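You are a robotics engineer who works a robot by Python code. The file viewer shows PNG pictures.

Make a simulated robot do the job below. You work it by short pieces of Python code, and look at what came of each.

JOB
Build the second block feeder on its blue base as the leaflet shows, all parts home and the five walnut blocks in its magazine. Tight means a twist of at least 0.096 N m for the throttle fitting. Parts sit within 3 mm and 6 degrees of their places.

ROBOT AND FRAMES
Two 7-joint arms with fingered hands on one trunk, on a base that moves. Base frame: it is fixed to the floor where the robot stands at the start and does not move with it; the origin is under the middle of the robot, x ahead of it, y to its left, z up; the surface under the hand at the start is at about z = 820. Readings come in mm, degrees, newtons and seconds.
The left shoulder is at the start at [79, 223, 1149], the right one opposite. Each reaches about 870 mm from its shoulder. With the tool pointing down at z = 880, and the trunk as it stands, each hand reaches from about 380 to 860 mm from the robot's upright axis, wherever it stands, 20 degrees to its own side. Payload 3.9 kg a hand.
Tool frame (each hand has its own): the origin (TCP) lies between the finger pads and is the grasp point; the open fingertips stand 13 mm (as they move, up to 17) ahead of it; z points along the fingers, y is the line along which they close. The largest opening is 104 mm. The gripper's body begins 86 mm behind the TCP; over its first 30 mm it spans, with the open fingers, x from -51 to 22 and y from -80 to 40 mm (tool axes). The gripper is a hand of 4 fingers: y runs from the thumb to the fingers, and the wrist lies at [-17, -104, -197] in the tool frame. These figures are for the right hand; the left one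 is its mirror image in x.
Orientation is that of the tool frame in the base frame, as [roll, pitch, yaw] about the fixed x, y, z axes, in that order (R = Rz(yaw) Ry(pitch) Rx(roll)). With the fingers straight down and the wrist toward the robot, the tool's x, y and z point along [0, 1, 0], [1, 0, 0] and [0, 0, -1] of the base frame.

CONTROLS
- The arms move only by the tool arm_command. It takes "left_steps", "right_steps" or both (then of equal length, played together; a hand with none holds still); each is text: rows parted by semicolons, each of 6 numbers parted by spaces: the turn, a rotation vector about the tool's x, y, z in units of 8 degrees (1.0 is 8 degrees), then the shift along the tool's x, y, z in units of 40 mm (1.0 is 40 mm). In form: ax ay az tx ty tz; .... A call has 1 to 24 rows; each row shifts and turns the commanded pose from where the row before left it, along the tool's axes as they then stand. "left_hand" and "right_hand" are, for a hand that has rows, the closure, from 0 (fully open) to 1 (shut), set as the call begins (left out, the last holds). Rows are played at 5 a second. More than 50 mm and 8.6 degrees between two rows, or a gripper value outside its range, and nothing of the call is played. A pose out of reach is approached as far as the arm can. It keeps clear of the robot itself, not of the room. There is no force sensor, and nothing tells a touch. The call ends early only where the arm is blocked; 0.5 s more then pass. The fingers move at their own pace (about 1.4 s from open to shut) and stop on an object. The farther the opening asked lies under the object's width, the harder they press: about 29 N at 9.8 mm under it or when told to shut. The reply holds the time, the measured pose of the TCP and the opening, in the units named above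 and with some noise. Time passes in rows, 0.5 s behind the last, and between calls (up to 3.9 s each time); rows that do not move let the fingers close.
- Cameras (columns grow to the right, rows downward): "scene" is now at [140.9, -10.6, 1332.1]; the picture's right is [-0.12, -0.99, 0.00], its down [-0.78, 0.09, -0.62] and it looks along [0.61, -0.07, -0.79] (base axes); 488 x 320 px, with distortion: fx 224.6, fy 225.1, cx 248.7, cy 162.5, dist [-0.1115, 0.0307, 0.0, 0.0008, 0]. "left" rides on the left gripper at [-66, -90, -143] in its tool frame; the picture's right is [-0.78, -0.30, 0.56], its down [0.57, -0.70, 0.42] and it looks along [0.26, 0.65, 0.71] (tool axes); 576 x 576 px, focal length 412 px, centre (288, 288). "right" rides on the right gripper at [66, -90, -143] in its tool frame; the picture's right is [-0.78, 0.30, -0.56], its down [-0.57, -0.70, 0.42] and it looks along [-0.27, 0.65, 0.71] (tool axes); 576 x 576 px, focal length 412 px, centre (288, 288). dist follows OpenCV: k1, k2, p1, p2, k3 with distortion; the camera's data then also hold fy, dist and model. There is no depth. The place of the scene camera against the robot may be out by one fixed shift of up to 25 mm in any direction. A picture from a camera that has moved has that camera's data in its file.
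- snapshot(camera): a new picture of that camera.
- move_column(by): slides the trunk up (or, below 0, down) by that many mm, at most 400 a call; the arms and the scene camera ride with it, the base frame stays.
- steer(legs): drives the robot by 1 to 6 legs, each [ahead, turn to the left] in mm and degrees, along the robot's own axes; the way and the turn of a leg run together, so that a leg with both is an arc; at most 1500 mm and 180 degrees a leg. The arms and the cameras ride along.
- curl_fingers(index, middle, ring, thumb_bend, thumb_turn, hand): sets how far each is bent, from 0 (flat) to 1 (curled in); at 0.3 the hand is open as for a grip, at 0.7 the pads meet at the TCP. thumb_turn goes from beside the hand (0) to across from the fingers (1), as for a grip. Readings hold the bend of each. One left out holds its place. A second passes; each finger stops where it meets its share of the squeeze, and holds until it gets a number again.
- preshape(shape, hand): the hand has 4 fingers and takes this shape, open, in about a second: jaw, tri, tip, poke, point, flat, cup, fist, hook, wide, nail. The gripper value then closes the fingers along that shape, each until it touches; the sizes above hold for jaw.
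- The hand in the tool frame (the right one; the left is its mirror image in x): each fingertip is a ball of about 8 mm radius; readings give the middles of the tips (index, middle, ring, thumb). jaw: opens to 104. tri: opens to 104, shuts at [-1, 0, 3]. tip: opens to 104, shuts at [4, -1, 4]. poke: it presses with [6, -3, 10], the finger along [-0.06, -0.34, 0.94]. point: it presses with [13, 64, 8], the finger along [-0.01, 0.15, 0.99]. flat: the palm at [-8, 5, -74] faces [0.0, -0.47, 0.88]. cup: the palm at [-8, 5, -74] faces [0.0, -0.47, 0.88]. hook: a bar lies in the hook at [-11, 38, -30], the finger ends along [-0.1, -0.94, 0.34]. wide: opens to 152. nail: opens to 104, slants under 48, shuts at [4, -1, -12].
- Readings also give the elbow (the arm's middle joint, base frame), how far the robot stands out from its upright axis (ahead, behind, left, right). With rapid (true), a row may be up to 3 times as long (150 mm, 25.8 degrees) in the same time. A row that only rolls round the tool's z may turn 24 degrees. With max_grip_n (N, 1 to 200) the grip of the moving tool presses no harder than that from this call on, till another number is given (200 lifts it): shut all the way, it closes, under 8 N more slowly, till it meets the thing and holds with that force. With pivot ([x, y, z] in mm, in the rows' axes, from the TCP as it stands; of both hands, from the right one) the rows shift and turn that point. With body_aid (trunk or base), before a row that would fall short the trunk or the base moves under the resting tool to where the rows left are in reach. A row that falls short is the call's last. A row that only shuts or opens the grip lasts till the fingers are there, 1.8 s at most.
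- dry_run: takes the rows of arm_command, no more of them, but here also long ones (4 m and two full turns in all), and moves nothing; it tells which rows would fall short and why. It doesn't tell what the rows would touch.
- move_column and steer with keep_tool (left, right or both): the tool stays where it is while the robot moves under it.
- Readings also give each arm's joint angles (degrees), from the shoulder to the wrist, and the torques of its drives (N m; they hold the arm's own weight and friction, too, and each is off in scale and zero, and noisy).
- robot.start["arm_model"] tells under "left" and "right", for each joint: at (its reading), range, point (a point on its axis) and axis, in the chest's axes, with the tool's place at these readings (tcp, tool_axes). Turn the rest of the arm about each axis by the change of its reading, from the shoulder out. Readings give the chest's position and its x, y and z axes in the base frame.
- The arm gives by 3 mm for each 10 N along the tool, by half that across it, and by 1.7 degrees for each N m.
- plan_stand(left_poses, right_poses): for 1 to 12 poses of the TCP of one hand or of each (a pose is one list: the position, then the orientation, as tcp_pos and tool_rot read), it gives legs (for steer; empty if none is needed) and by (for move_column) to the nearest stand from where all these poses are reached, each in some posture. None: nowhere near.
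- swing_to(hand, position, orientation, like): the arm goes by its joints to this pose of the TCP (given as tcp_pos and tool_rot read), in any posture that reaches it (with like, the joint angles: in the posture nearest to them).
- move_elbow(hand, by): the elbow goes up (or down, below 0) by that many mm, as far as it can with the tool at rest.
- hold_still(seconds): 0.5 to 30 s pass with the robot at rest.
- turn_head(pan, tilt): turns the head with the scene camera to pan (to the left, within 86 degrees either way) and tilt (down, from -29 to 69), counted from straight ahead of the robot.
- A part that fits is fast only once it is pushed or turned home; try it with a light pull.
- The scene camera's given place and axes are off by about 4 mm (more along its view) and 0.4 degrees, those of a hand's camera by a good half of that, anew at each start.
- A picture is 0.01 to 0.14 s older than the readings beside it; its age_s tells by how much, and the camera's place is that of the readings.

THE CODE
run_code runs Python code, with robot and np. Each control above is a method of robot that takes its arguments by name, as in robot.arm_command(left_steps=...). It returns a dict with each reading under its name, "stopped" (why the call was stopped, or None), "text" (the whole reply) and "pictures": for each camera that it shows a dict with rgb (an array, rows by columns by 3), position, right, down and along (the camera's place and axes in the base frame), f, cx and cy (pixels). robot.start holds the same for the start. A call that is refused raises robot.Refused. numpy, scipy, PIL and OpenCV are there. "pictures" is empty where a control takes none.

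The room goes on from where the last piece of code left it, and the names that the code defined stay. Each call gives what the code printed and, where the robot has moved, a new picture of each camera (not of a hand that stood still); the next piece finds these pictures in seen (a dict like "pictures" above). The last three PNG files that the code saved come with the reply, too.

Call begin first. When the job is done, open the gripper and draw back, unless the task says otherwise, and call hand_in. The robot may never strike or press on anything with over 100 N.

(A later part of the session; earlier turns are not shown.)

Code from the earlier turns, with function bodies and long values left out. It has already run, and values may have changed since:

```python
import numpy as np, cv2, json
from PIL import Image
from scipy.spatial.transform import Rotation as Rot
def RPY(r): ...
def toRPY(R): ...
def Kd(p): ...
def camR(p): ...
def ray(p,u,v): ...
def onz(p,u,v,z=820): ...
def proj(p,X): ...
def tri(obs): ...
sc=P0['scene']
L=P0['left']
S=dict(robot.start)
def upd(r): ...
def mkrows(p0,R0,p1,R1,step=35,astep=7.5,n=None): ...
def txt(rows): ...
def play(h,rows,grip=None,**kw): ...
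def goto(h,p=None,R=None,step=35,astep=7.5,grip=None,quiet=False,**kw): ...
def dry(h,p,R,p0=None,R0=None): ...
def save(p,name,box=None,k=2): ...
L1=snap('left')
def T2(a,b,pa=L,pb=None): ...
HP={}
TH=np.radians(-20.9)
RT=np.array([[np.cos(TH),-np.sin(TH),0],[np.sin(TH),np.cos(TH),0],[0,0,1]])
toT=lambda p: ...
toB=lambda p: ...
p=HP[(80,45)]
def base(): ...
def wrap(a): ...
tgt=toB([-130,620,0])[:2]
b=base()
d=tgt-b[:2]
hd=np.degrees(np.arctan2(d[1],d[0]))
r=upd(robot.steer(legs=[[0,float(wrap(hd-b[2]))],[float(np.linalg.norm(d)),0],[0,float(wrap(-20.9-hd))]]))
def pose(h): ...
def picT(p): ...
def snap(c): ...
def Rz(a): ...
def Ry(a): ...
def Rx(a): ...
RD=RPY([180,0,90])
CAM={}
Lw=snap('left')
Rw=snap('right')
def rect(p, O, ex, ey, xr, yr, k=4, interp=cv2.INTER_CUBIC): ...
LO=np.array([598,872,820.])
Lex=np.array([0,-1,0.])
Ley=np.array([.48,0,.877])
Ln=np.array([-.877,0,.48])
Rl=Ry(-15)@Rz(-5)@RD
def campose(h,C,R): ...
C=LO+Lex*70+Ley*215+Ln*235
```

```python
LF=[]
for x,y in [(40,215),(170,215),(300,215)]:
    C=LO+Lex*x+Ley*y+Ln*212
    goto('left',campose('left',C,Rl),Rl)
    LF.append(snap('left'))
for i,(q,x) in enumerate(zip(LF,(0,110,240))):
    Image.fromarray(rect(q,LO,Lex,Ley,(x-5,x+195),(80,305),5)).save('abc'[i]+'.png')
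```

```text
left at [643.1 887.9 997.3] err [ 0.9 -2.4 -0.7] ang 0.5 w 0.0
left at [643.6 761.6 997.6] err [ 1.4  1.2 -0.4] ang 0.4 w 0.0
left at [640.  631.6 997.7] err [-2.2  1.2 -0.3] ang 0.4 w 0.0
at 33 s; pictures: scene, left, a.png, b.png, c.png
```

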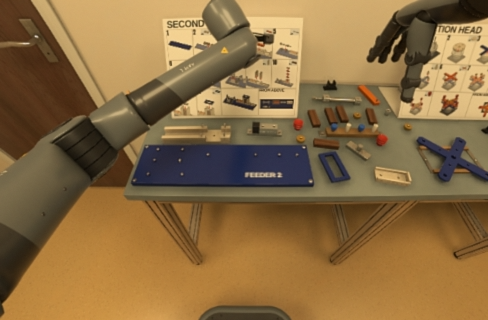

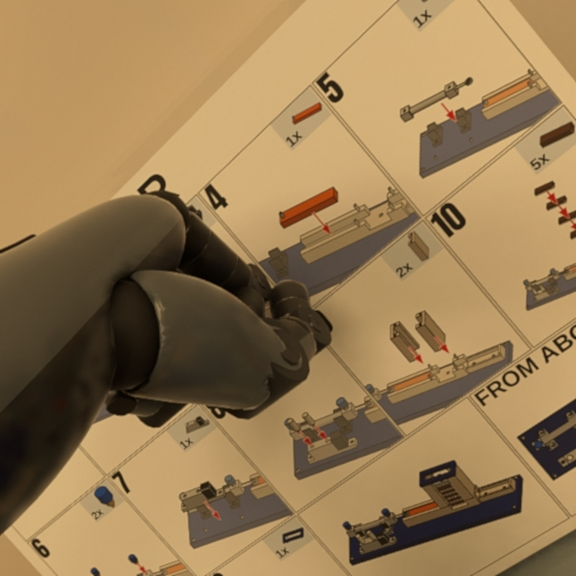

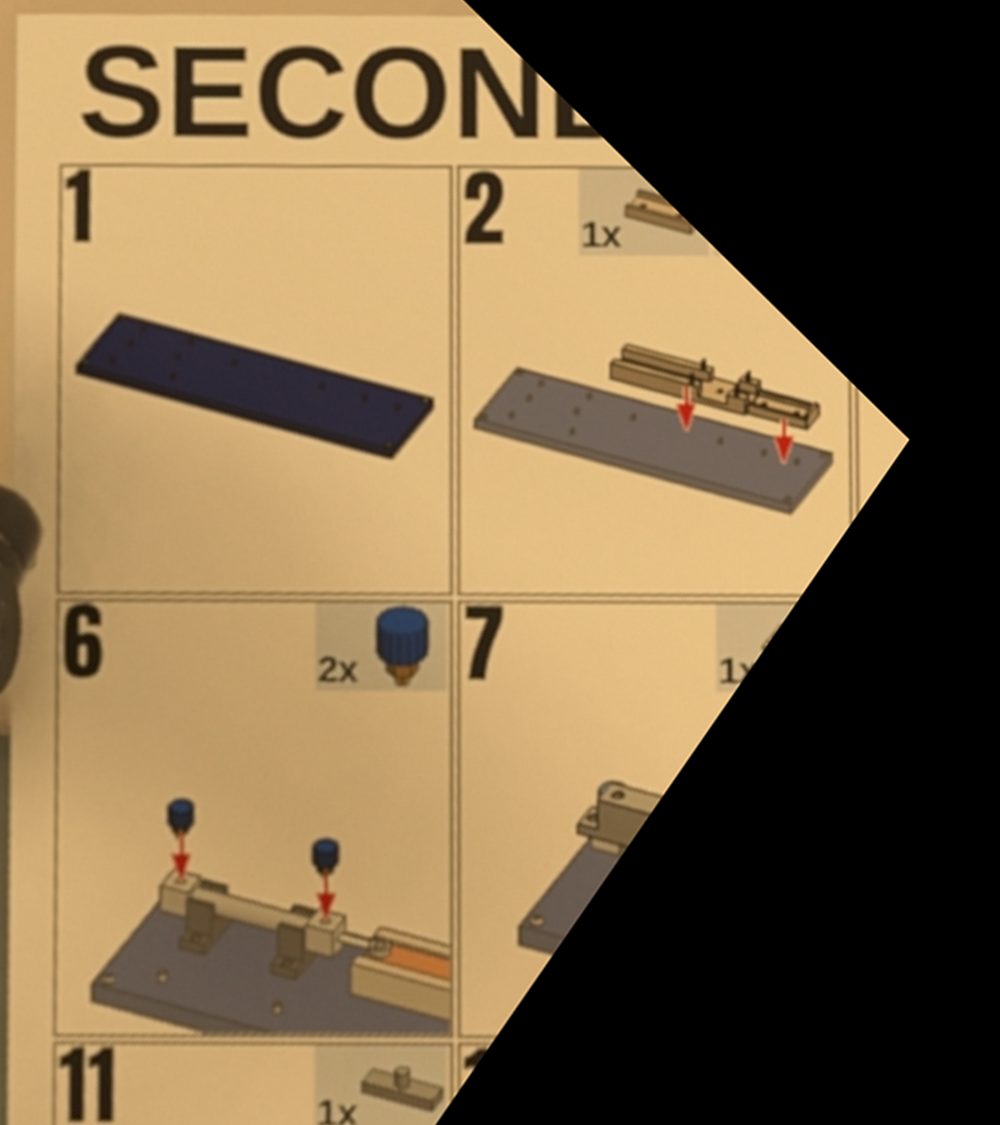

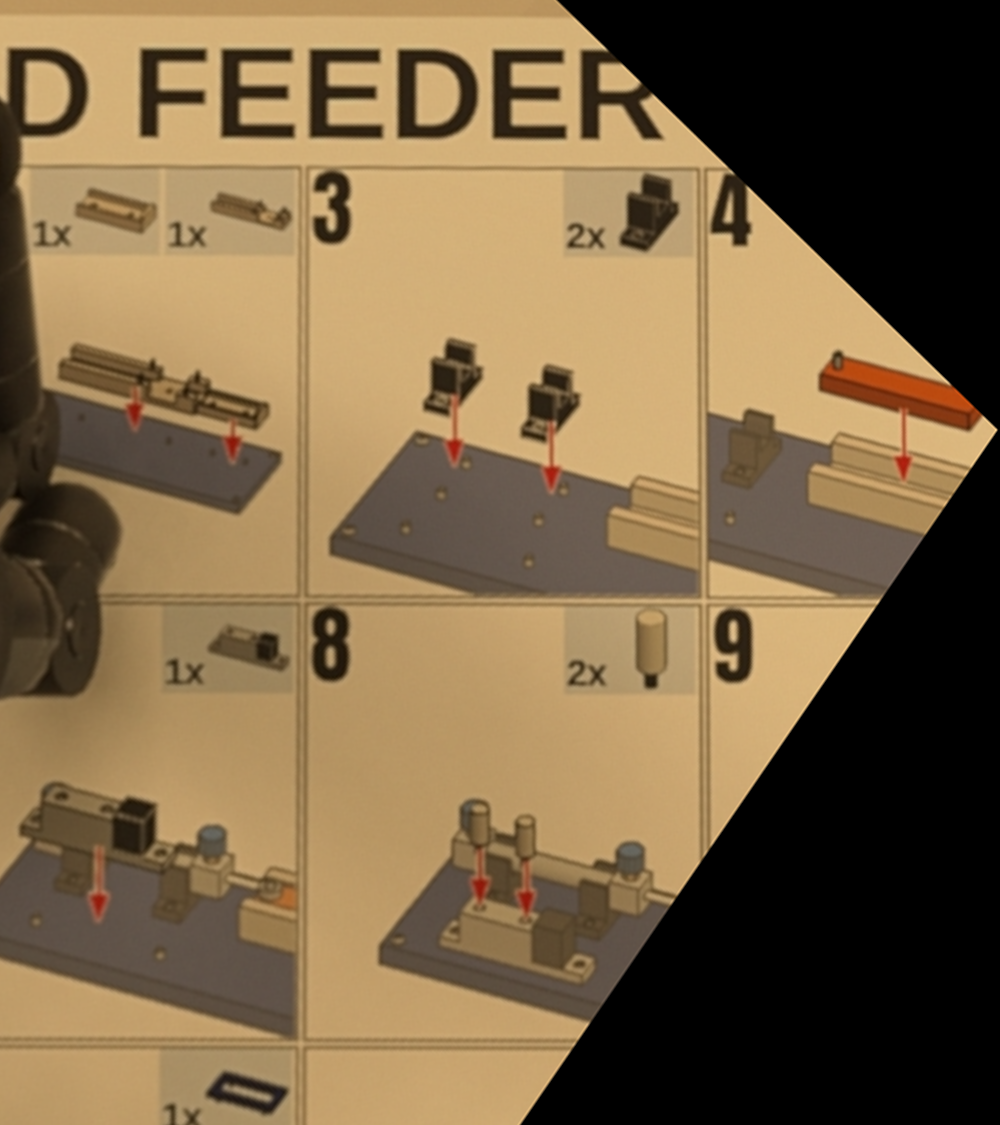

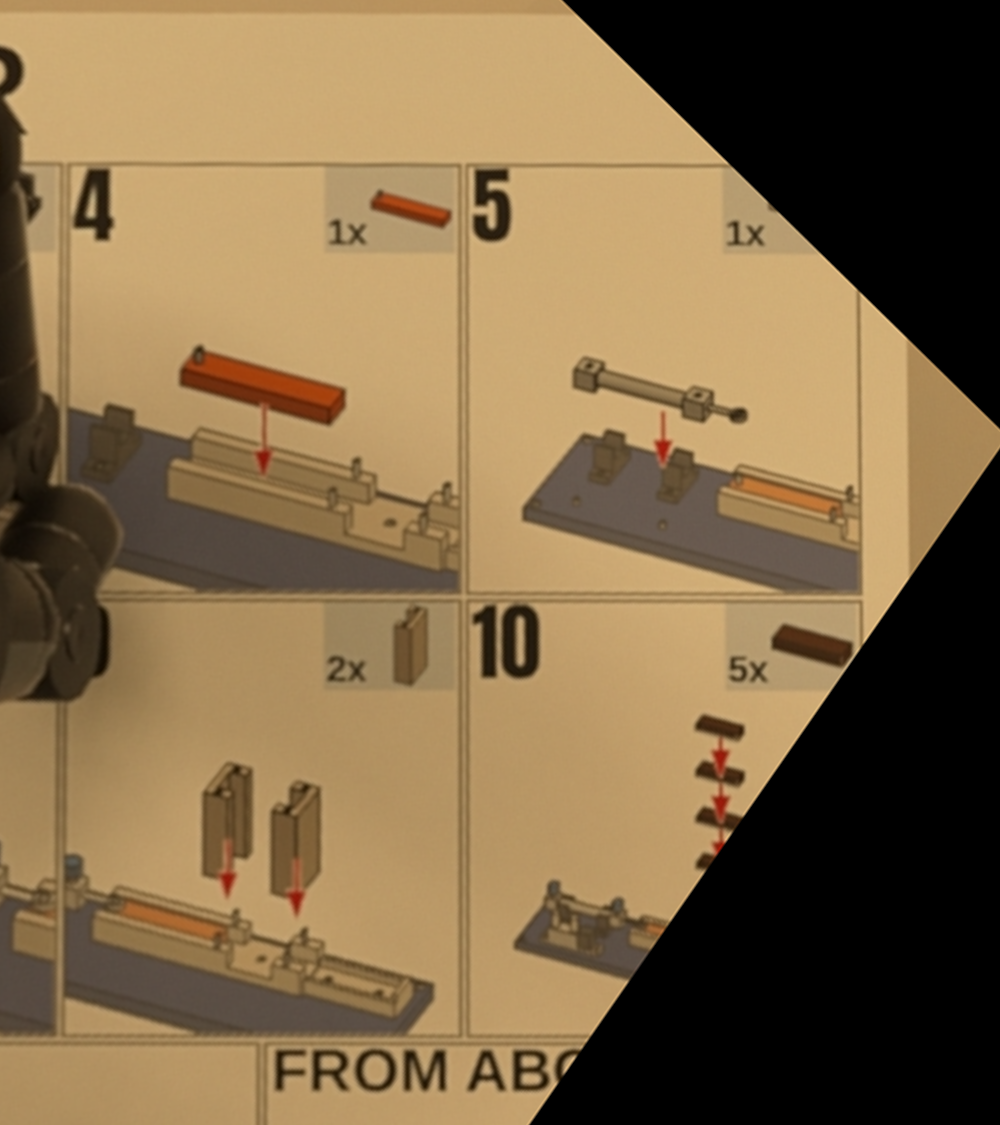

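```python
LF2=[]
for x,y in [(335,140),(195,130),(50,130)]:
    C=LO+Lex*x+Ley*y+Ln*210
    goto('left',campose('left',C,Rl),Rl)
    LF2.append(snap('left'))
Image.fromarray(rect(LF2[0],LO,Lex,Ley,(280,425),(0,190),6)).save('a.png')
Image.fromarray(rect(LF2[1],LO,Lex,Ley,(160,300),(0,110),8)).save('b.png')
Image.fromarray(rect(LF2[2],LO,Lex,Ley,(0,175),(0,110),7)).save('c.png')
```

```text
left at [606.6 593.9 931.2] err [-1.4 -1.5 -0. ] ang 0.3 w 0.0
left at [604.7 736.9 924.3] err [1.6 1.5 1.8] ang 0.3 w 0.0
left at [602.4 878.7 922.9] err [-0.8 -1.7  0.4] ang 0.5 w 0.0
at 37 s; pictures: scene, left, a.png, b.png, c.png
```

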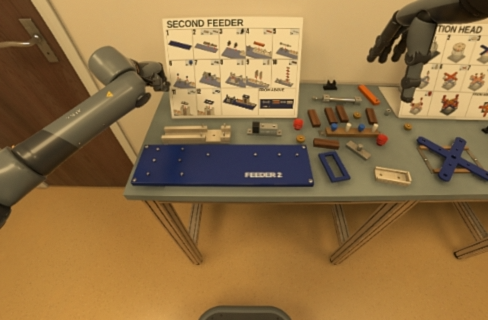

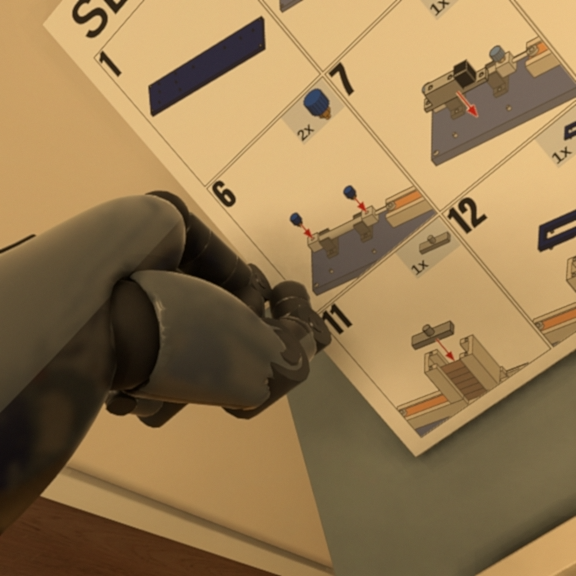

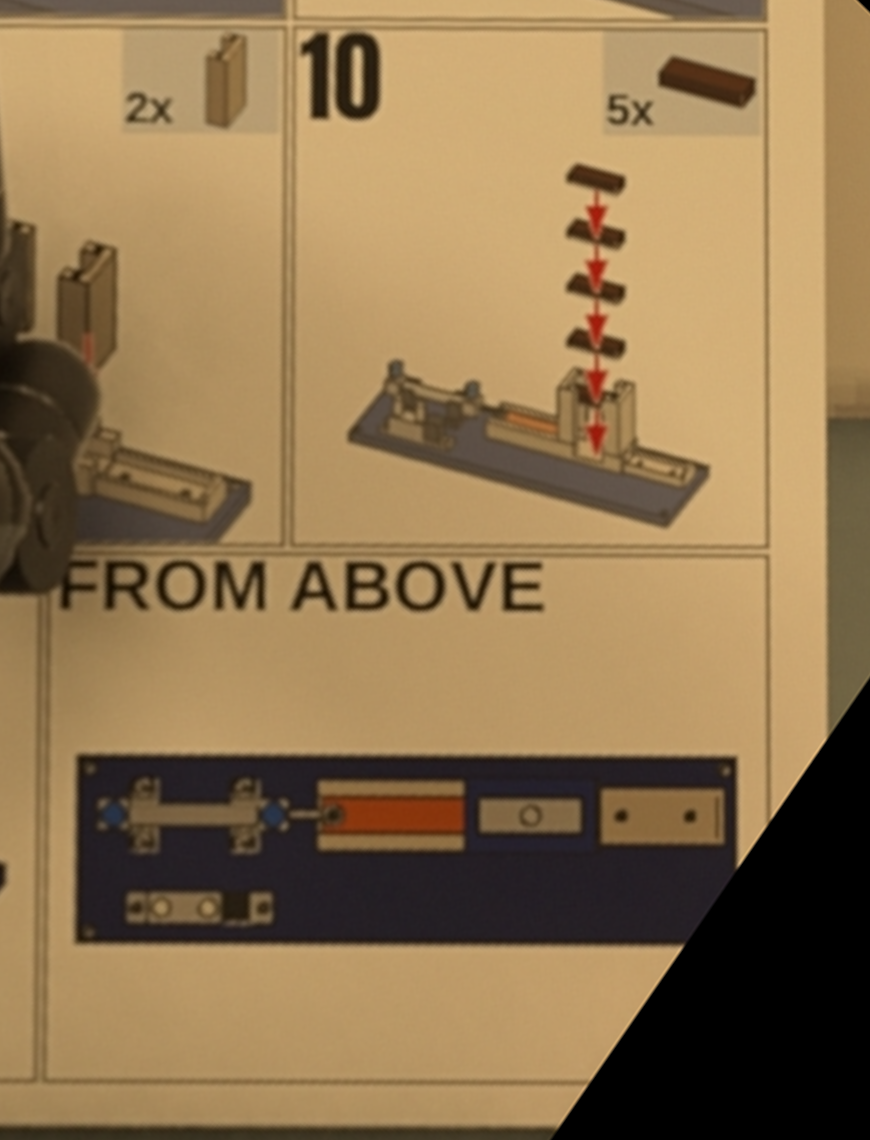

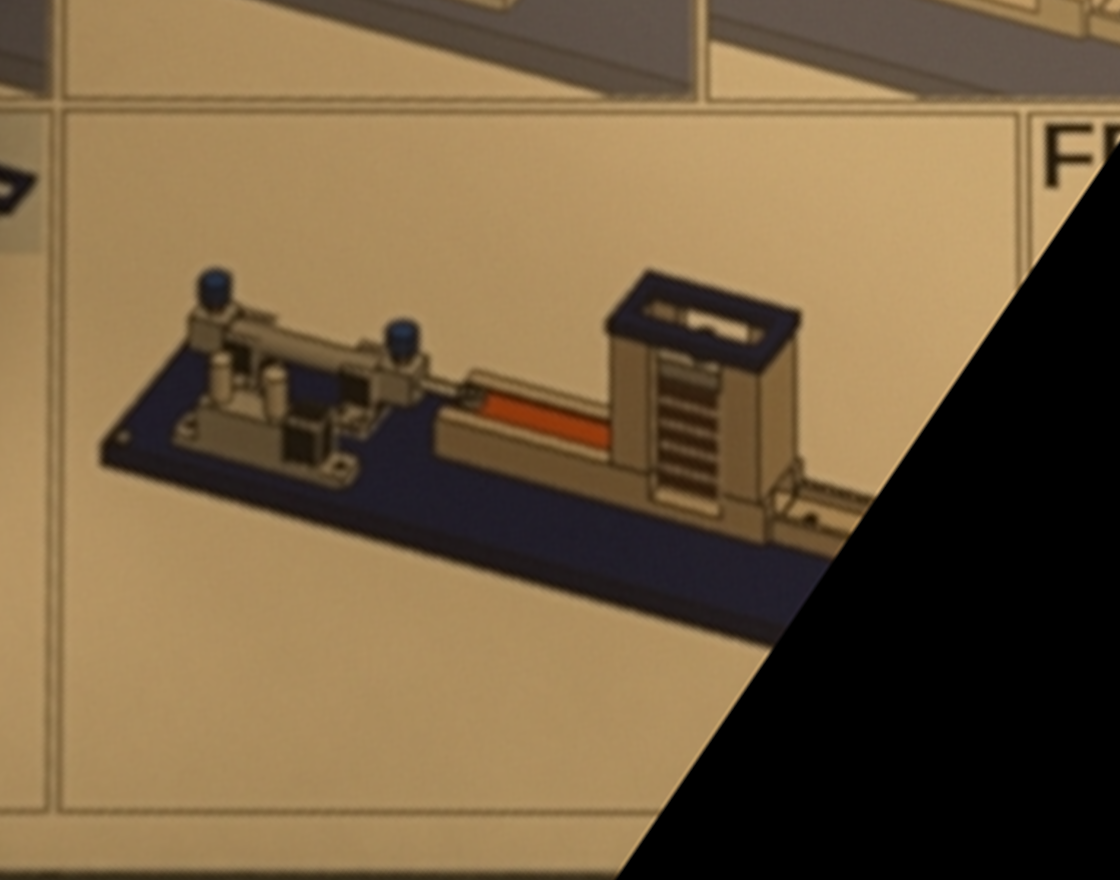

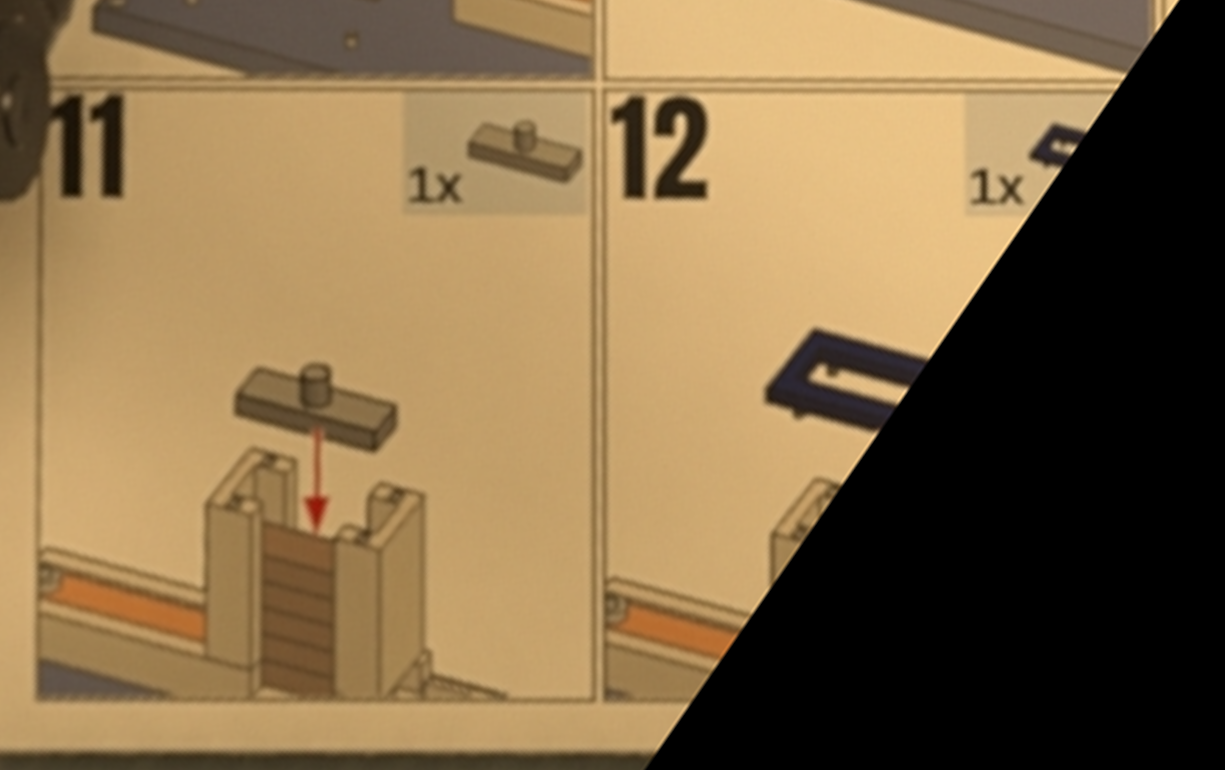

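```python
for x,y in [(105,125),(240,125)]:
    C=LO+Lex*x+Ley*y+Ln*212
    goto('left',campose('left',C,Rl),Rl)
    LF2.append(snap('left'))
Image.fromarray(rect(LF2[3],LO,Lex,Ley,(80,190),(0,110),8)).save('a.png')
Image.fromarray(np.vstack([rect(LF2[4],LO,Lex,Ley,(180,300),(10,90),9),rect(LF2[0],LO,Lex,Ley,(290,410),(20,70),9)])).save('b.png')
C=LO+Lex*75+Ley*235+Ln*210
goto('left',campose('left',C,Rl),Rl)
q=snap('left');LF2.append(q)
Image.fromarray(rect(q,LO,Lex,Ley,(85,172),(185,275),11)).save('c.png')
goto('left',[480,800,1020],Rz(0)@RD)
```

```text
left at [599.5 826.3 920.5] err [0.5 1.  1.5] ang 0.5 w 0.0
left at [596.3 690.2 917.8] err [-2.7 -0.1 -1.2] ang 0.4 w 0.0
left at [ 656.9  854.8 1015. ] err [ 3.4 -0.6  0.4] ang 0.3 w 0.0
left at [ 479.4  799.5 1018.6] err [-0.6 -0.5 -1.4] ang 0.4 w 0.0
at 42 s; pictures: scene, left, a.png, b.png, c.png
```

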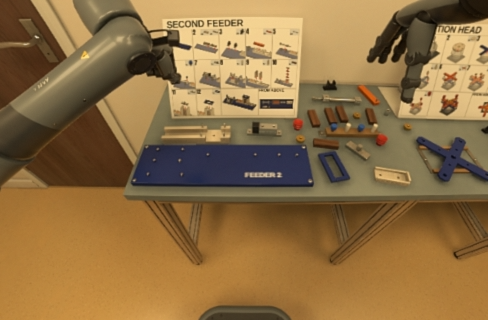

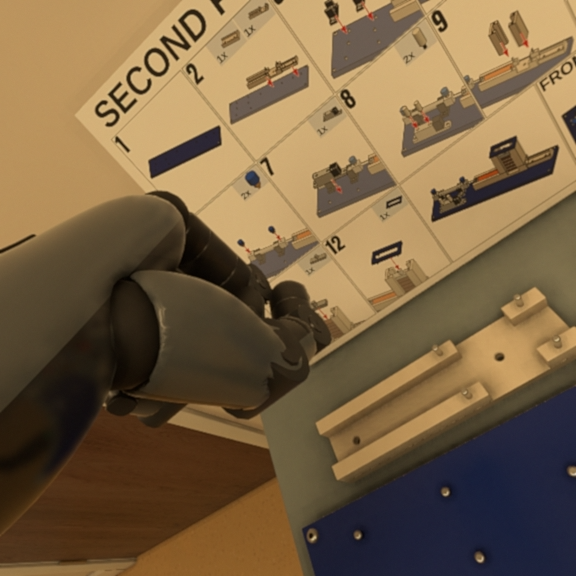

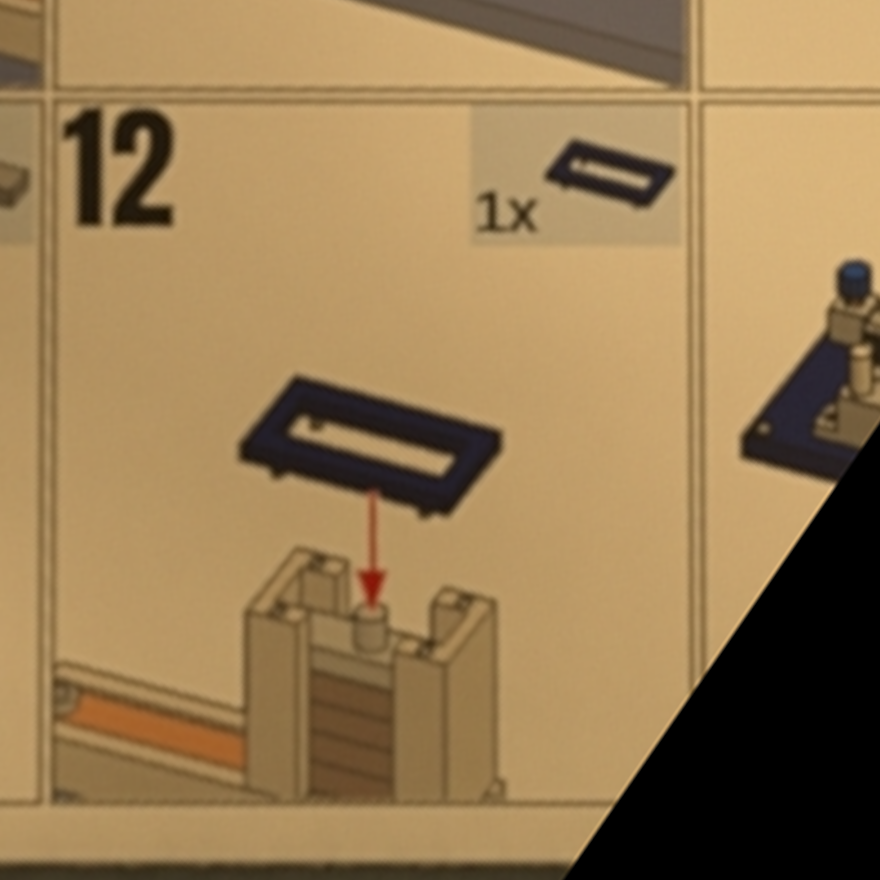

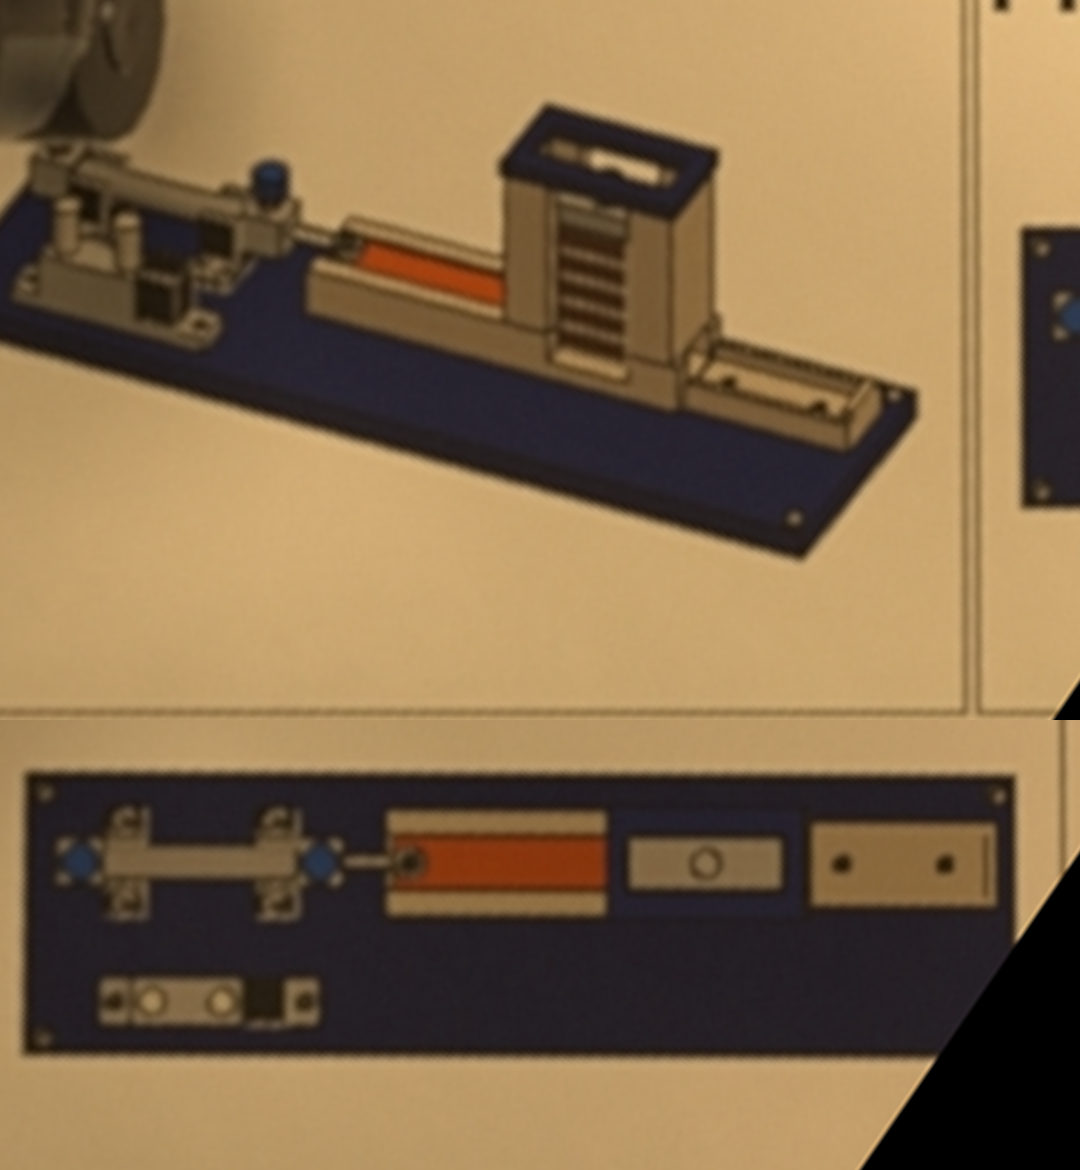

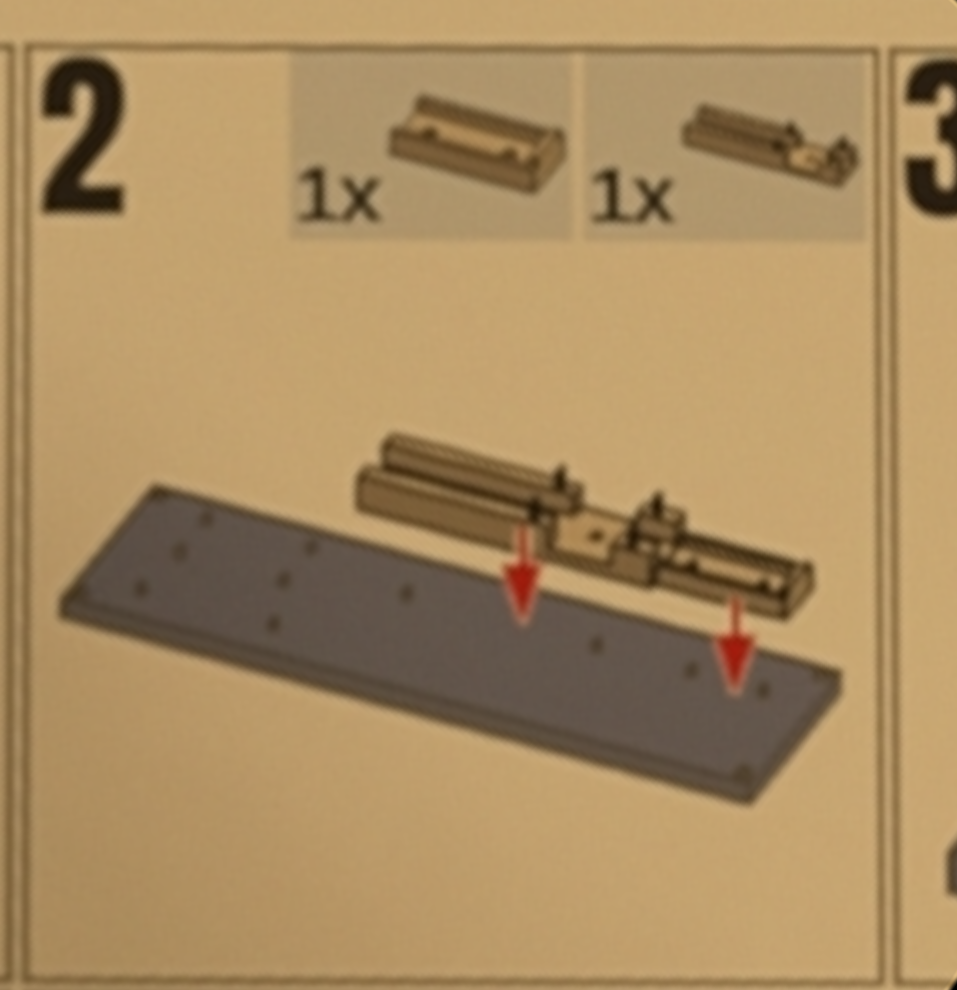

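```python
import time
D=[]
t0=time.time()
for i in range(8):
    upd(robot.hold_still(seconds=0.5)); q=snap('left')
    D.append(np.r_[q['tcp'],q['position'],np.degrees(Rot.from_matrix(q['R']@RD.T).as_rotvec()),np.degrees(Rot.from_matrix(camR(q)@(RD@CAM['left'][1]).T).as_rotvec())])
    print(np.round(D[-1],2).tolist(),S['left_joint angles'],S['left_joint torques'])
print(np.round(np.std(D,0),2).tolist(),time.time()-t0)
```

```text
[479.86, 799.49, 1018.5, 389.28, 733.96, 1162.3, 0.1, -0.1, -0.1, 0.11, -0.11, -0.2] [48.2, 54.9, -33.7, 117.0, 47.1, -91.3, 54.6] [15.03, 7.42, 7.36, 1.86, -1.13, 0.53, 0.01]
[479.99, 799.43, 1018.5, 389.5, 733.94, 1162.3, 0.1, -0.1, -0.1, 0.1, -0.11, -0.2] [48.2, 54.9, -33.7, 117.0, 47.1, -91.3, 54.6] [14.64, 7.66, 7.11, 1.55, -1.22, 0.54, 0.06]
[479.59, 800.77, 1019.8, 389.5, 733.94, 1162.2, 0.1, -0.1, -0.1, 0.09, -0.1, -0.2] [48.2, 54.9, -33.7, 117.0, 47.1, -91.3, 54.6] [14.46, 7.63, 7.47, 2.21, -1.2, 0.57, 0.07]
[479.59, 800.77, 1019.8, 389.6, 733.98, 1162.2, 0.1, -0.1, -0.1, 0.1, -0.1, -0.2] [48.2, 54.9, -33.7, 117.0, 47.1, -91.3, 54.6] [14.6, 8.33, 7.26, 2.01, -1.18, 0.5, 0.05]
[479.59, 800.77, 1019.8, 389.6, 733.98, 1162.2, 0.1, -0.1, -0.1, 0.1, -0.1, -0.2] [48.2, 54.9, -33.7, 117.0, 47.1, -91.3, 54.6] [14.34, 7.98, 7.33, 2.11, -1.2, 0.55, 0.01]
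[479.59, 800.77, 1019.8, 389.6, 733.98, 1162.2, 0.1, -0.1, -0.1, 0.1, -0.1, -0.2] [48.2, 54.9, -33.7, 117.0, 47.1, -91.3, 54.6] [14.35, 7.95, 7.2, 2.16, -1.18, 0.48, 0.01]
[479.59, 800.77, 1019.8, 389.6, 733.98, 1162.2, 0.1, -0.1, -0.1, 0.1, -0.1, -0.2] [48.2, 54.9, -33.7, 117.0, 47.1, -91.3, 54.6] [14.47, 7.7, 7.14, 2.22, -1.19, 0.52, 0.0]
[479.59, 800.77, 1019.8, 389.6, 733.98, 1162.2, 0.1, -0.1, -0.1, 0.1, -0.1, -0.2] [48.2, 54.9, -33.7, 117.0, 47.1, -91.3, 54.6] [14.3, 8.25, 7.24, 2.13, -1.16, 0.48, 0.06]
[0.15, 0.57, 0.56, 0.1, 0.02, 0.04, 0.0, 0.0, 0.0, 0.0, 0.0, 0.0] 8.170504331588745
at 46 s; pictures: scene
```

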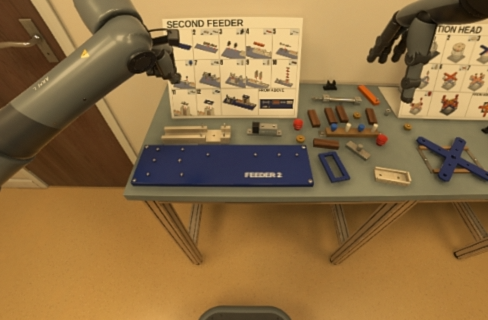

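```python
PAIRS={'left':[],'right':[]}
for q in LF+LF2: PAIRS['left'].append((q['R'].T@(q['position']-q['tcp']),q['R'].T@camR(q)))
def rawpose(h): return toT(np.array(S[h+'_tcp_pos'],float)),RT.T@RPY(S[h+'_tool_rot'])
def refit():
    for h in PAIRS:
        if PAIRS[h]:
            CAM[h]=(np.mean([a for a,b in PAIRS[h]],0),Rot.from_matrix(np.array([b for a,b in PAIRS[h]])).mean().as_matrix())
CAM['right']=(np.array([66,-90,-143.]),CAM['right'][1])
refit(); print(CAM['left'][0],np.std([a for a,b in PAIRS['left']],0))
def snap(c):
    r=robot.snapshot(camera=c); upd(r); q=picT(r['pictures'][c]); q['cam']=c
    if c!='scene':
        p,R=rawpose(c); a=(R.T@(q['position']-p),R.T@camR(q))
        if not PAIRS[c] or np.linalg.norm(PAIRS[c][-1][0]-a[0])>0.3: PAIRS[c].append(a)
        q['R']=camR(q)@CAM[c][1].T; q['tcp']=q['position']-q['R']@CAM[c][0]
    return q
def pose(h):
    q=snap(h); return q['tcp'],q['R']
def lookpose(h,X,dist,R,px=None):
    px=px or ((420,270) if h=='left' else (156,270))
    d=np.array([(px[0]-288)/411.7,(px[1]-288)/411.7,1]);d/=np.linalg.norm(d)
    C=np.array(X,float)-R@CAM[h][1]@d*dist
    return C-R@CAM[h][0]
def leafclear(p): return float((np.array(p)-LO)@Ln)
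CAL=[]
plan=[([620,700,880],330,Rz(0)@RD),([620,700,880],330,Rz(-35)@RD),([620,700,880],330,Rz(30)@Ry(-10)@RD),([620,700,860],330,Rz(55)@RD),
      ([600,700,850],300,Rz(0)@Ry(20)@RD),([600,700,850],300,Rz(0)@Rx(-25)@RD),([620,700,880],300,Rz(0)@Rx(20)@Ry(-15)@RD)]
for X,d,R in plan:
    p=lookpose('left',X,d,R); print(p,leafclear(p))
for X,d,R in plan:
    p=lookpose('left',X,d,R)
    t=dry('left',p,R)
    if not t.startswith('every'): print(t);continue
    goto('left',p,R); CAL.append(snap('left'))
def sheet(qs,name='a.png',n=3,k=1):
    ims=[q['rgb'] if isinstance(q,dict) else q for q in qs]
    H=max(i.shape[0] for i in ims);W=max(i.shape[1] for i in ims)
    ims=[np.pad(i,((0,H-i.shape[0]),(0,W-i.shape[1]),(0,0))) for i in ims]
    while len(ims)%n: ims.append(np.zeros_like(ims[0]))
    save(np.vstack([np.hstack(ims[i:i+n]) for i in range(0,len(ims),n)]),name,k=k)
sheet(CAL,n=4,k=.6)
```

```text
[ -65.7  -89.8 -142.3] [0.9 1.2 0.7]
[ 526.4  768.3 1012. ] 154.99650737050922
[ 582.5  809.7 1012. ] 105.76414126218118
[486.1 701.6 993.7] 181.52627548855085
[510.3 662.5 992. ] 159.47681417853613
[564.3 768.1 976.9] 104.88821214198202
[523.  807.  918.3] 112.91004312022541
[517.9 735.4 981.8] 147.85612080680914
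left at [ 524.2  768.  1011.6] err [-2.2 -0.4 -0.4] ang 0.2 w 0.0
left at [ 581.2  809.4 1012.6] err [-1.3 -0.3  0.6] ang 0.4 w 0.0
left at [488.7 702.2 994.3] err [2.5 0.6 0.6] ang 0.1 w 0.0
left at [511.  662.4 990.9] err [ 0.7 -0.1 -1.1] ang 0.3 w 0.0
left at [564.6 769.9 976.9] err [ 0.3  1.8 -0. ] ang 0.3 w 0.0
left at [522.1 808.3 919.2] err [-0.9  1.3  1. ] ang 0.5 w 0.0
left at [519.  732.2 980.4] err [ 1.1 -3.3 -1.3] ang 0.2 w 0.0
at 58 s; pictures: scene, left, a.png
```

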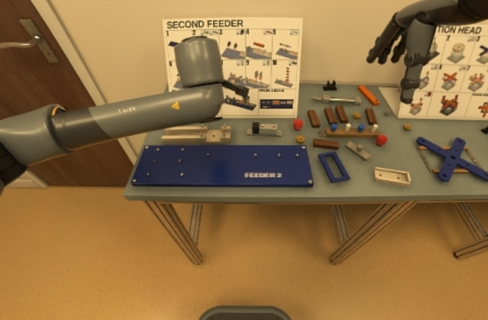

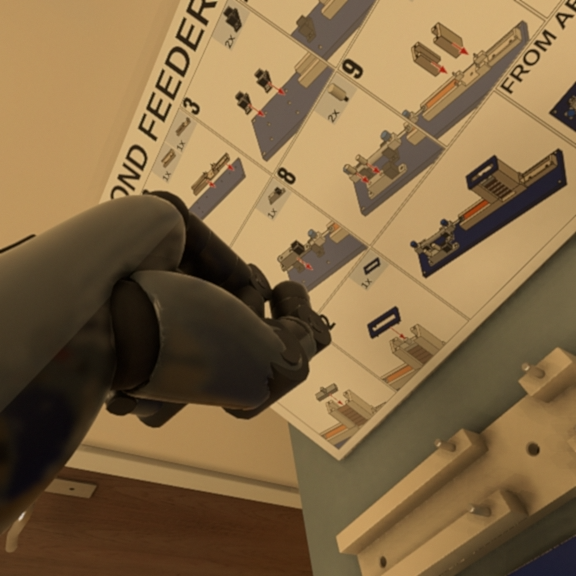

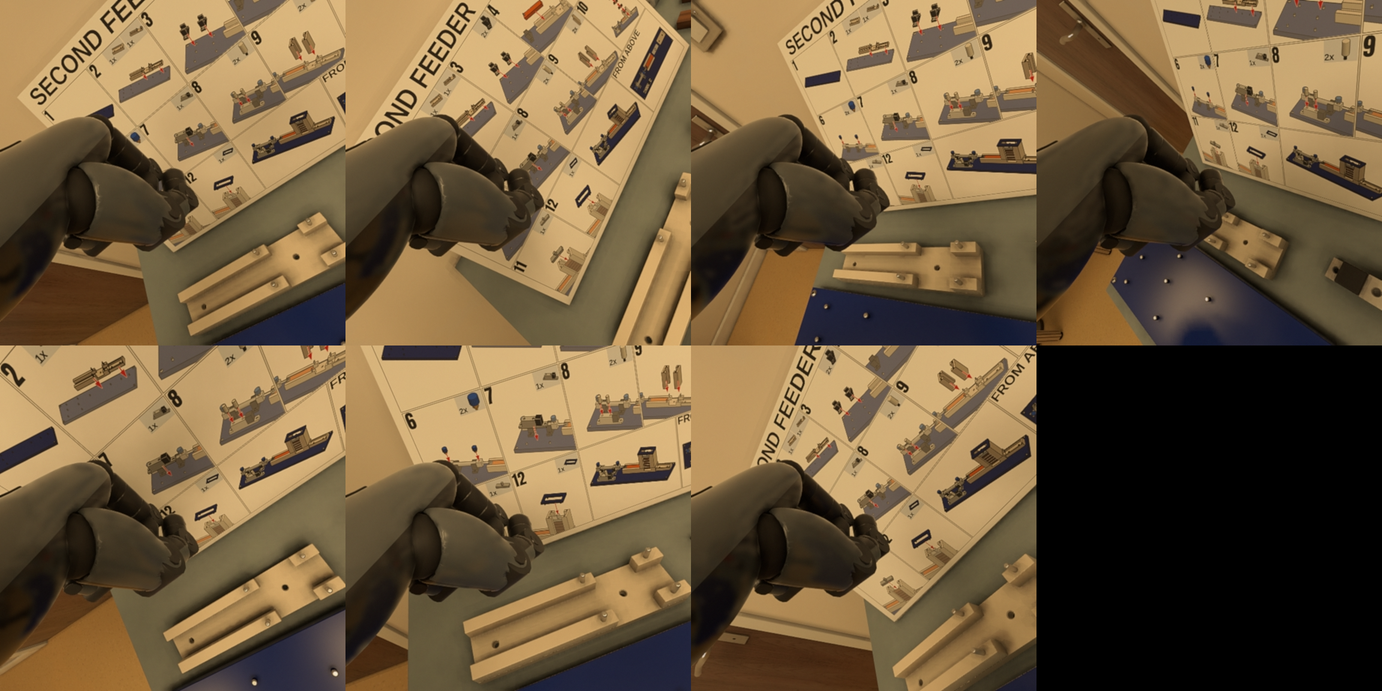

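```python
goto('left',[400,950,1080],RD)
upd(robot.preshape(shape='fist',hand='right'))
goto('right',[420,450,1080],RD)
CALR=[]
plan=[([620,600,880],330,Rz(0)@RD),([620,600,880],330,Rz(35)@RD),([620,600,880],330,Rz(60)@RD),([620,560,880],330,Rz(-25)@Ry(-10)@RD),
      ([600,600,850],300,Rz(0)@Ry(20)@RD),([600,600,850],300,Rz(0)@Rx(25)@RD),([620,600,880],300,Rz(10)@Rx(-20)@Ry(-15)@RD),([690,600,980],260,Rz(10)@Ry(-20)@RD),([650,560,900],430,Rz(20)@Ry(-10)@RD)]
for X,d,R in plan:
    p=lookpose('right',X,d,R)
    t=dry('right',p,R)
    if not t.startswith('every') or leafclear(p)<50: print(p,leafclear(p),t);continue
    goto('right',p,R); CALR.append(snap('right'))
sheet(CALR,n=5,k=.5)
```

```text
left at [ 399.9  949.2 1081.3] err [-0.1 -0.8  1.3] ang 0.2 w 0.0
right at [ 417.7  451.5 1079.2] err [-2.3  1.5 -0.8] ang 0.4 w 0.0
right at [ 528.8  530.8 1012. ] err [ 2.2 -0.   0.7] ang 0.5 w 0.0
[ 583.1  489.8 1011.3] 104.86180791322738 right hand would fall short: row 3 (row 3: joint 7 at its end (1 is at the shoulder); short by 22.0 mm and 11.0 degrees; another posture of the arm reaches the last pose; with body_aid the robot looks for a place from which the rows are in reach)
right fingertips at the last pose, as now bent (base frame): [[713.0, 256.0, 1067.0], [716.0, 237.0, 1067.0], [717.0, 218.0, 1072.0], [731.0, 274.0, 1029.0]]
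[ 633.2  484.5 1011.3] 60.983377672572985 right hand would fall short: row 2, 3, 4 (row 2: joint 7 at its end (1 is at the shoulder); short by 13.0 mm and 7.0 degrees; another posture of the arm reaches the last pose; with body_aid the robot looks for a place from which the rows are in reach)
right fingertips at the last pose, as now bent (base frame): [[756.0, 230.0, 1067.0], [766.0, 214.0, 1067.0], [776.0, 197.0, 1072.0], [765.0, 254.0, 1029.0]]
right at [488.  543.8 992.3] err [ 1.2 -2.  -0.8] ang 0.2 w 0.0
right at [562.2 532.2 978.8] err [-2.1  1.   2.6] ang 0.2 w 0.0
right at [523.3 492.1 916.8] err [-0.  -0.5 -0.5] ang 0.3 w 0.0
right at [526.7 548.4 981.3] err [ 0.5  1.8 -0.1] ang 0.3 w 0.0
right at [ 627.4  517.5 1028.7] err [ 0.6 -1.9 -1.4] ang 0.1 w 0.0
right at [ 499.8  433.2 1086. ] err [-1.3  2.   0.6] ang 0.5 w 0.0
at 76 s; pictures: scene, right, left, a.png
```

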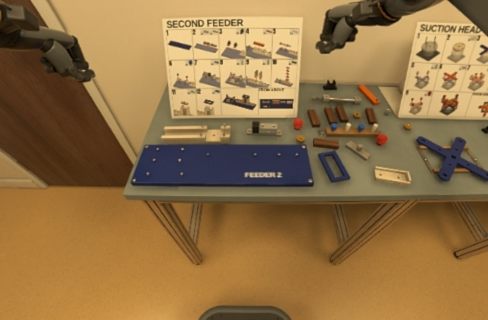

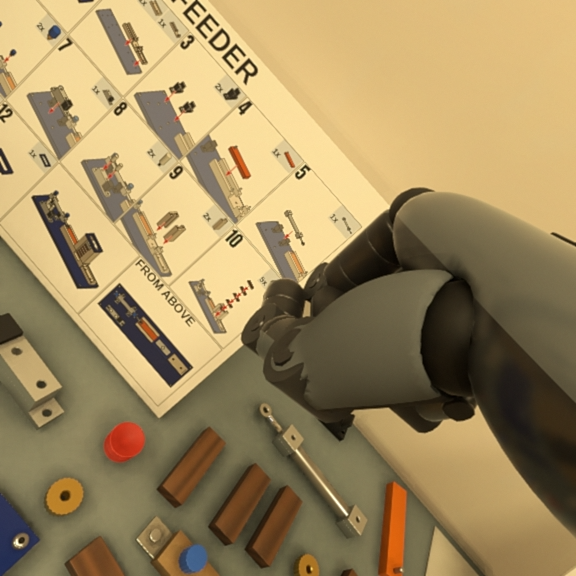

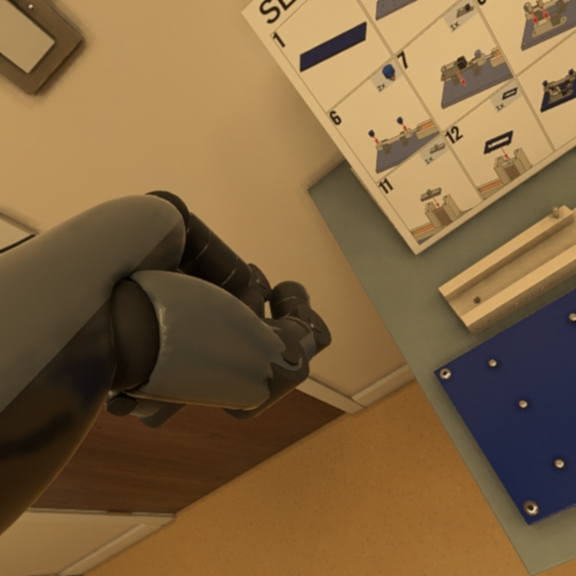

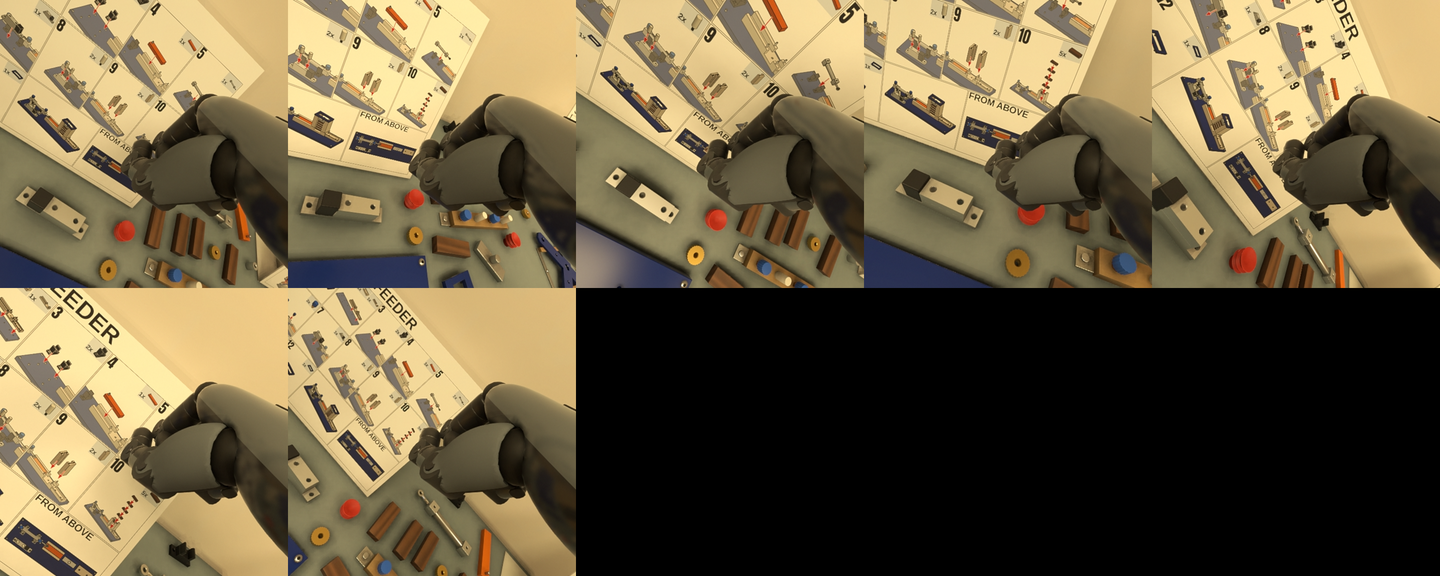

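```python
from scipy.optimize import least_squares
from scipy.sparse import lil_matrix
ALL=[dict(q) for q in LF+LF2+CAL+CALR]
handL=np.array([(0,235),(100,185),(165,180),(215,215),(275,255),(320,275),(345,330),(320,390),(260,430),(160,440),(100,440),(0,550)],np.int32)
def hmask(c):
    m=np.full((576,576),255,np.uint8); P=handL.copy()
    if c=='right': P[:,0]=575-P[:,0]
    cv2.fillPoly(m,[P],0); return m
k=3;XR=(0,420);YR=(0,297)
RI=[];RM=[]
for q in ALL:
    g=cv2.cvtColor(rect(q,LO,Lex,Ley,XR,YR,k),cv2.COLOR_RGB2GRAY).astype(np.float32)
    m=rect({**q,'rgb':hmask(q['cam'])},LO,Lex,Ley,XR,YR,k,cv2.INTER_NEAREST)
    RI.append(cv2.GaussianBlur(g,(0,0),1.3));RM.append(cv2.erode(m,np.ones((61,61),np.uint8),borderValue=0)>0)
pts=[];taken=np.zeros(RI[0].shape,np.uint8)
for i in range(len(ALL)):
    c=cv2.goodFeaturesToTrack(RI[i],60,0.05,30,mask=((RM[i]&(taken==0))*255).astype(np.uint8),blockSize=11)
    if c is None: continue
    for x,y in c[:,0].astype(int): pts.append((i,x,y)); cv2.circle(taken,(int(x),int(y)),30,1,-1)
def sub(a,b,c): return 0.5*(a-c)/(a-2*b+c)
OBS=[];PT=[]
for i,x,y in pts:
    T=RI[i][y-16:y+17,x-16:x+17];o=[]
    for j in range(len(ALL)):
        if not RM[j][y,x]: continue
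        W=RI[j][y-30:y+31,x-30:x+31]
        if W.shape!=(61,61):continue
        r=cv2.matchTemplate(W,T,cv2.TM_CCOEFF_NORMED);_,mx,_,(a,b)=cv2.minMaxLoc(r)
        if mx<0.93 or a in(0,28) or b in(0,28): continue
        xx=x+a-14+sub(*r[b,a-1:a+2]);yy=y+b-14+sub(*r[b-1:b+2,a])
        X=LO+Lex*(xx+.5)/k+Ley*(297-(yy+.5)/k)
        o.append((j,*proj(ALL[j],X)[0]))
    if len(o)>=4:
        for e in o: OBS.append((len(PT),*e))
        PT.append(((x+.5)/k,297-(y+.5)/k))
OBS=np.array(OBS);PT=np.array(PT);print(len(PT),len(OBS))
pi=OBS[:,0].astype(int);ci=OBS[:,1].astype(int)
CP=np.array([q['position'] for q in ALL]);CR=np.array([camR(q) for q in ALL]);hd=np.array([q['cam']=='right' for q in ALL]).astype(int)
def res(x,per=False):
    m=x[:12].reshape(2,6);pl=x[12:15];nc=len(ALL)
    e=x[15:15+6*nc].reshape(nc,6);P=x[15+6*nc:].reshape(-1,2)
    X=LO+P[:,:1]*Lex+P[:,1:]*Ley+(pl[0]+pl[1]*(P[:,:1]-200)/200+pl[2]*(P[:,1:]-150)/150)*Ln
    C=CP+np.einsum('nij,nj->ni',CR,m[hd,:3])+e[:,:3]
    R=Rot.from_rotvec(np.radians(e[:,3:])).as_matrix()@CR@Rot.from_rotvec(np.radians(m[hd,3:])).as_matrix()
    Xc=np.einsum('nji,nj->ni',R[ci],X[pi]-C[ci])
    uv=Xc[:,:2]/Xc[:,2:]*411.7+288
    return np.r_[(uv-OBS[:,2:]).ravel()/0.15,(e[:,:3]/SIGP).ravel(),(e[:,3:]/SIGA).ravel(),(m[:,:3]/3).ravel(),(m[:,3:]/.3).ravel()]
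nc=len(ALL)
for SIGP,SIGA in[(0.02,0.005),(1.,.1)]:
    x0=np.r_[np.zeros(15+6*nc),PT.ravel()]
    so=least_squares(res,x0,loss='soft_l1',max_nfev=15)
    x=so.x;r=res(x)[:2*len(OBS)]*.15
    print('rms px',np.sqrt(np.mean(r**2)),np.median(abs(r)));print(np.round(x[:12].reshape(2,6),2).tolist(),x[12:15])
print(np.round(x[15:15+6*nc].reshape(nc,6),2).tolist())
```

```text
270 2291
rms px 0.9756730125027219 0.0861538328102398
[[0.33, 1.34, -3.76, -0.05, 0.13, -0.31], [-3.31, -1.01, 0.44, 0.29, -0.1, -0.24]] [ 2.7 -0.9 -3.1]
rms px 1.3986969377268497 0.3844183362809588
[[-0.19, 0.95, -0.49, 0.06, 0.1, -0.18], [-0.0, -0.01, 0.17, 0.34, -0.3, -0.16]] [-0.4 -0.9 -1.8]
[[0.8, -0.17, -0.31, 0.18, -0.01, -0.08], [1.18, -0.33, -0.18, -0.03, 0.01, -0.13], [0.27, -0.71, -0.11, 0.03, -0.12, 0.18], [0.32, -0.73, 0.09, -0.17, 0.2, 0.21], [0.1, 0.41, 0.56, 0.04, -0.01, 0.07], [-0.8, -0.1, 0.34, 0.2, 0.02, -0.09], [-0.21, -0.2, -0.51, 0.3, 0.03, 0.05], [-1.22, 0.43, -0.51, -0.01, 0.07, -0.03], [-0.66, 0.02, 1.1, 0.21, -0.06, 0.05], [0.16, 0.47, -0.6, -0.03, 0.06, -0.08], [-0.86, 1.04, 0.27, 0.18, -0.03, 0.08], [0.02, 0.21, -0.13, -0.13, -0.26, -0.14], [0.25, 0.51, -0.14, -0.16, -0.44, -0.12], [0.26, 0.01, -0.2, -0.02, -0.26, 0.14], [-0.15, 1.07, -0.06, 0.1, -0.23, -0.05], [-0.59, -0.04, -0.31, -0.33, 0.26, 0.24], [-0.07, -0.27, -0.14, 0.13, 0.03, 0.04], [-0.28, 0.14, 0.21, 0.16, 0.08, -0.07], [-0.21, 0.25, 0.69, -0.04, -0.17, 0.24], [-0.06, 0.24, -0.22, -0.1, 0.08, 0.0], [0.06, -0.1, 0.01, 0.28, 0.1, 0.03], [0.06, 0.03, 0.19, -0.13, -0.07, 0.21], [0.87, 0.23, -0.49, -0.07, -0.12, -0.09]]
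at 76 s; pictures: none, as the robot has not moved
```

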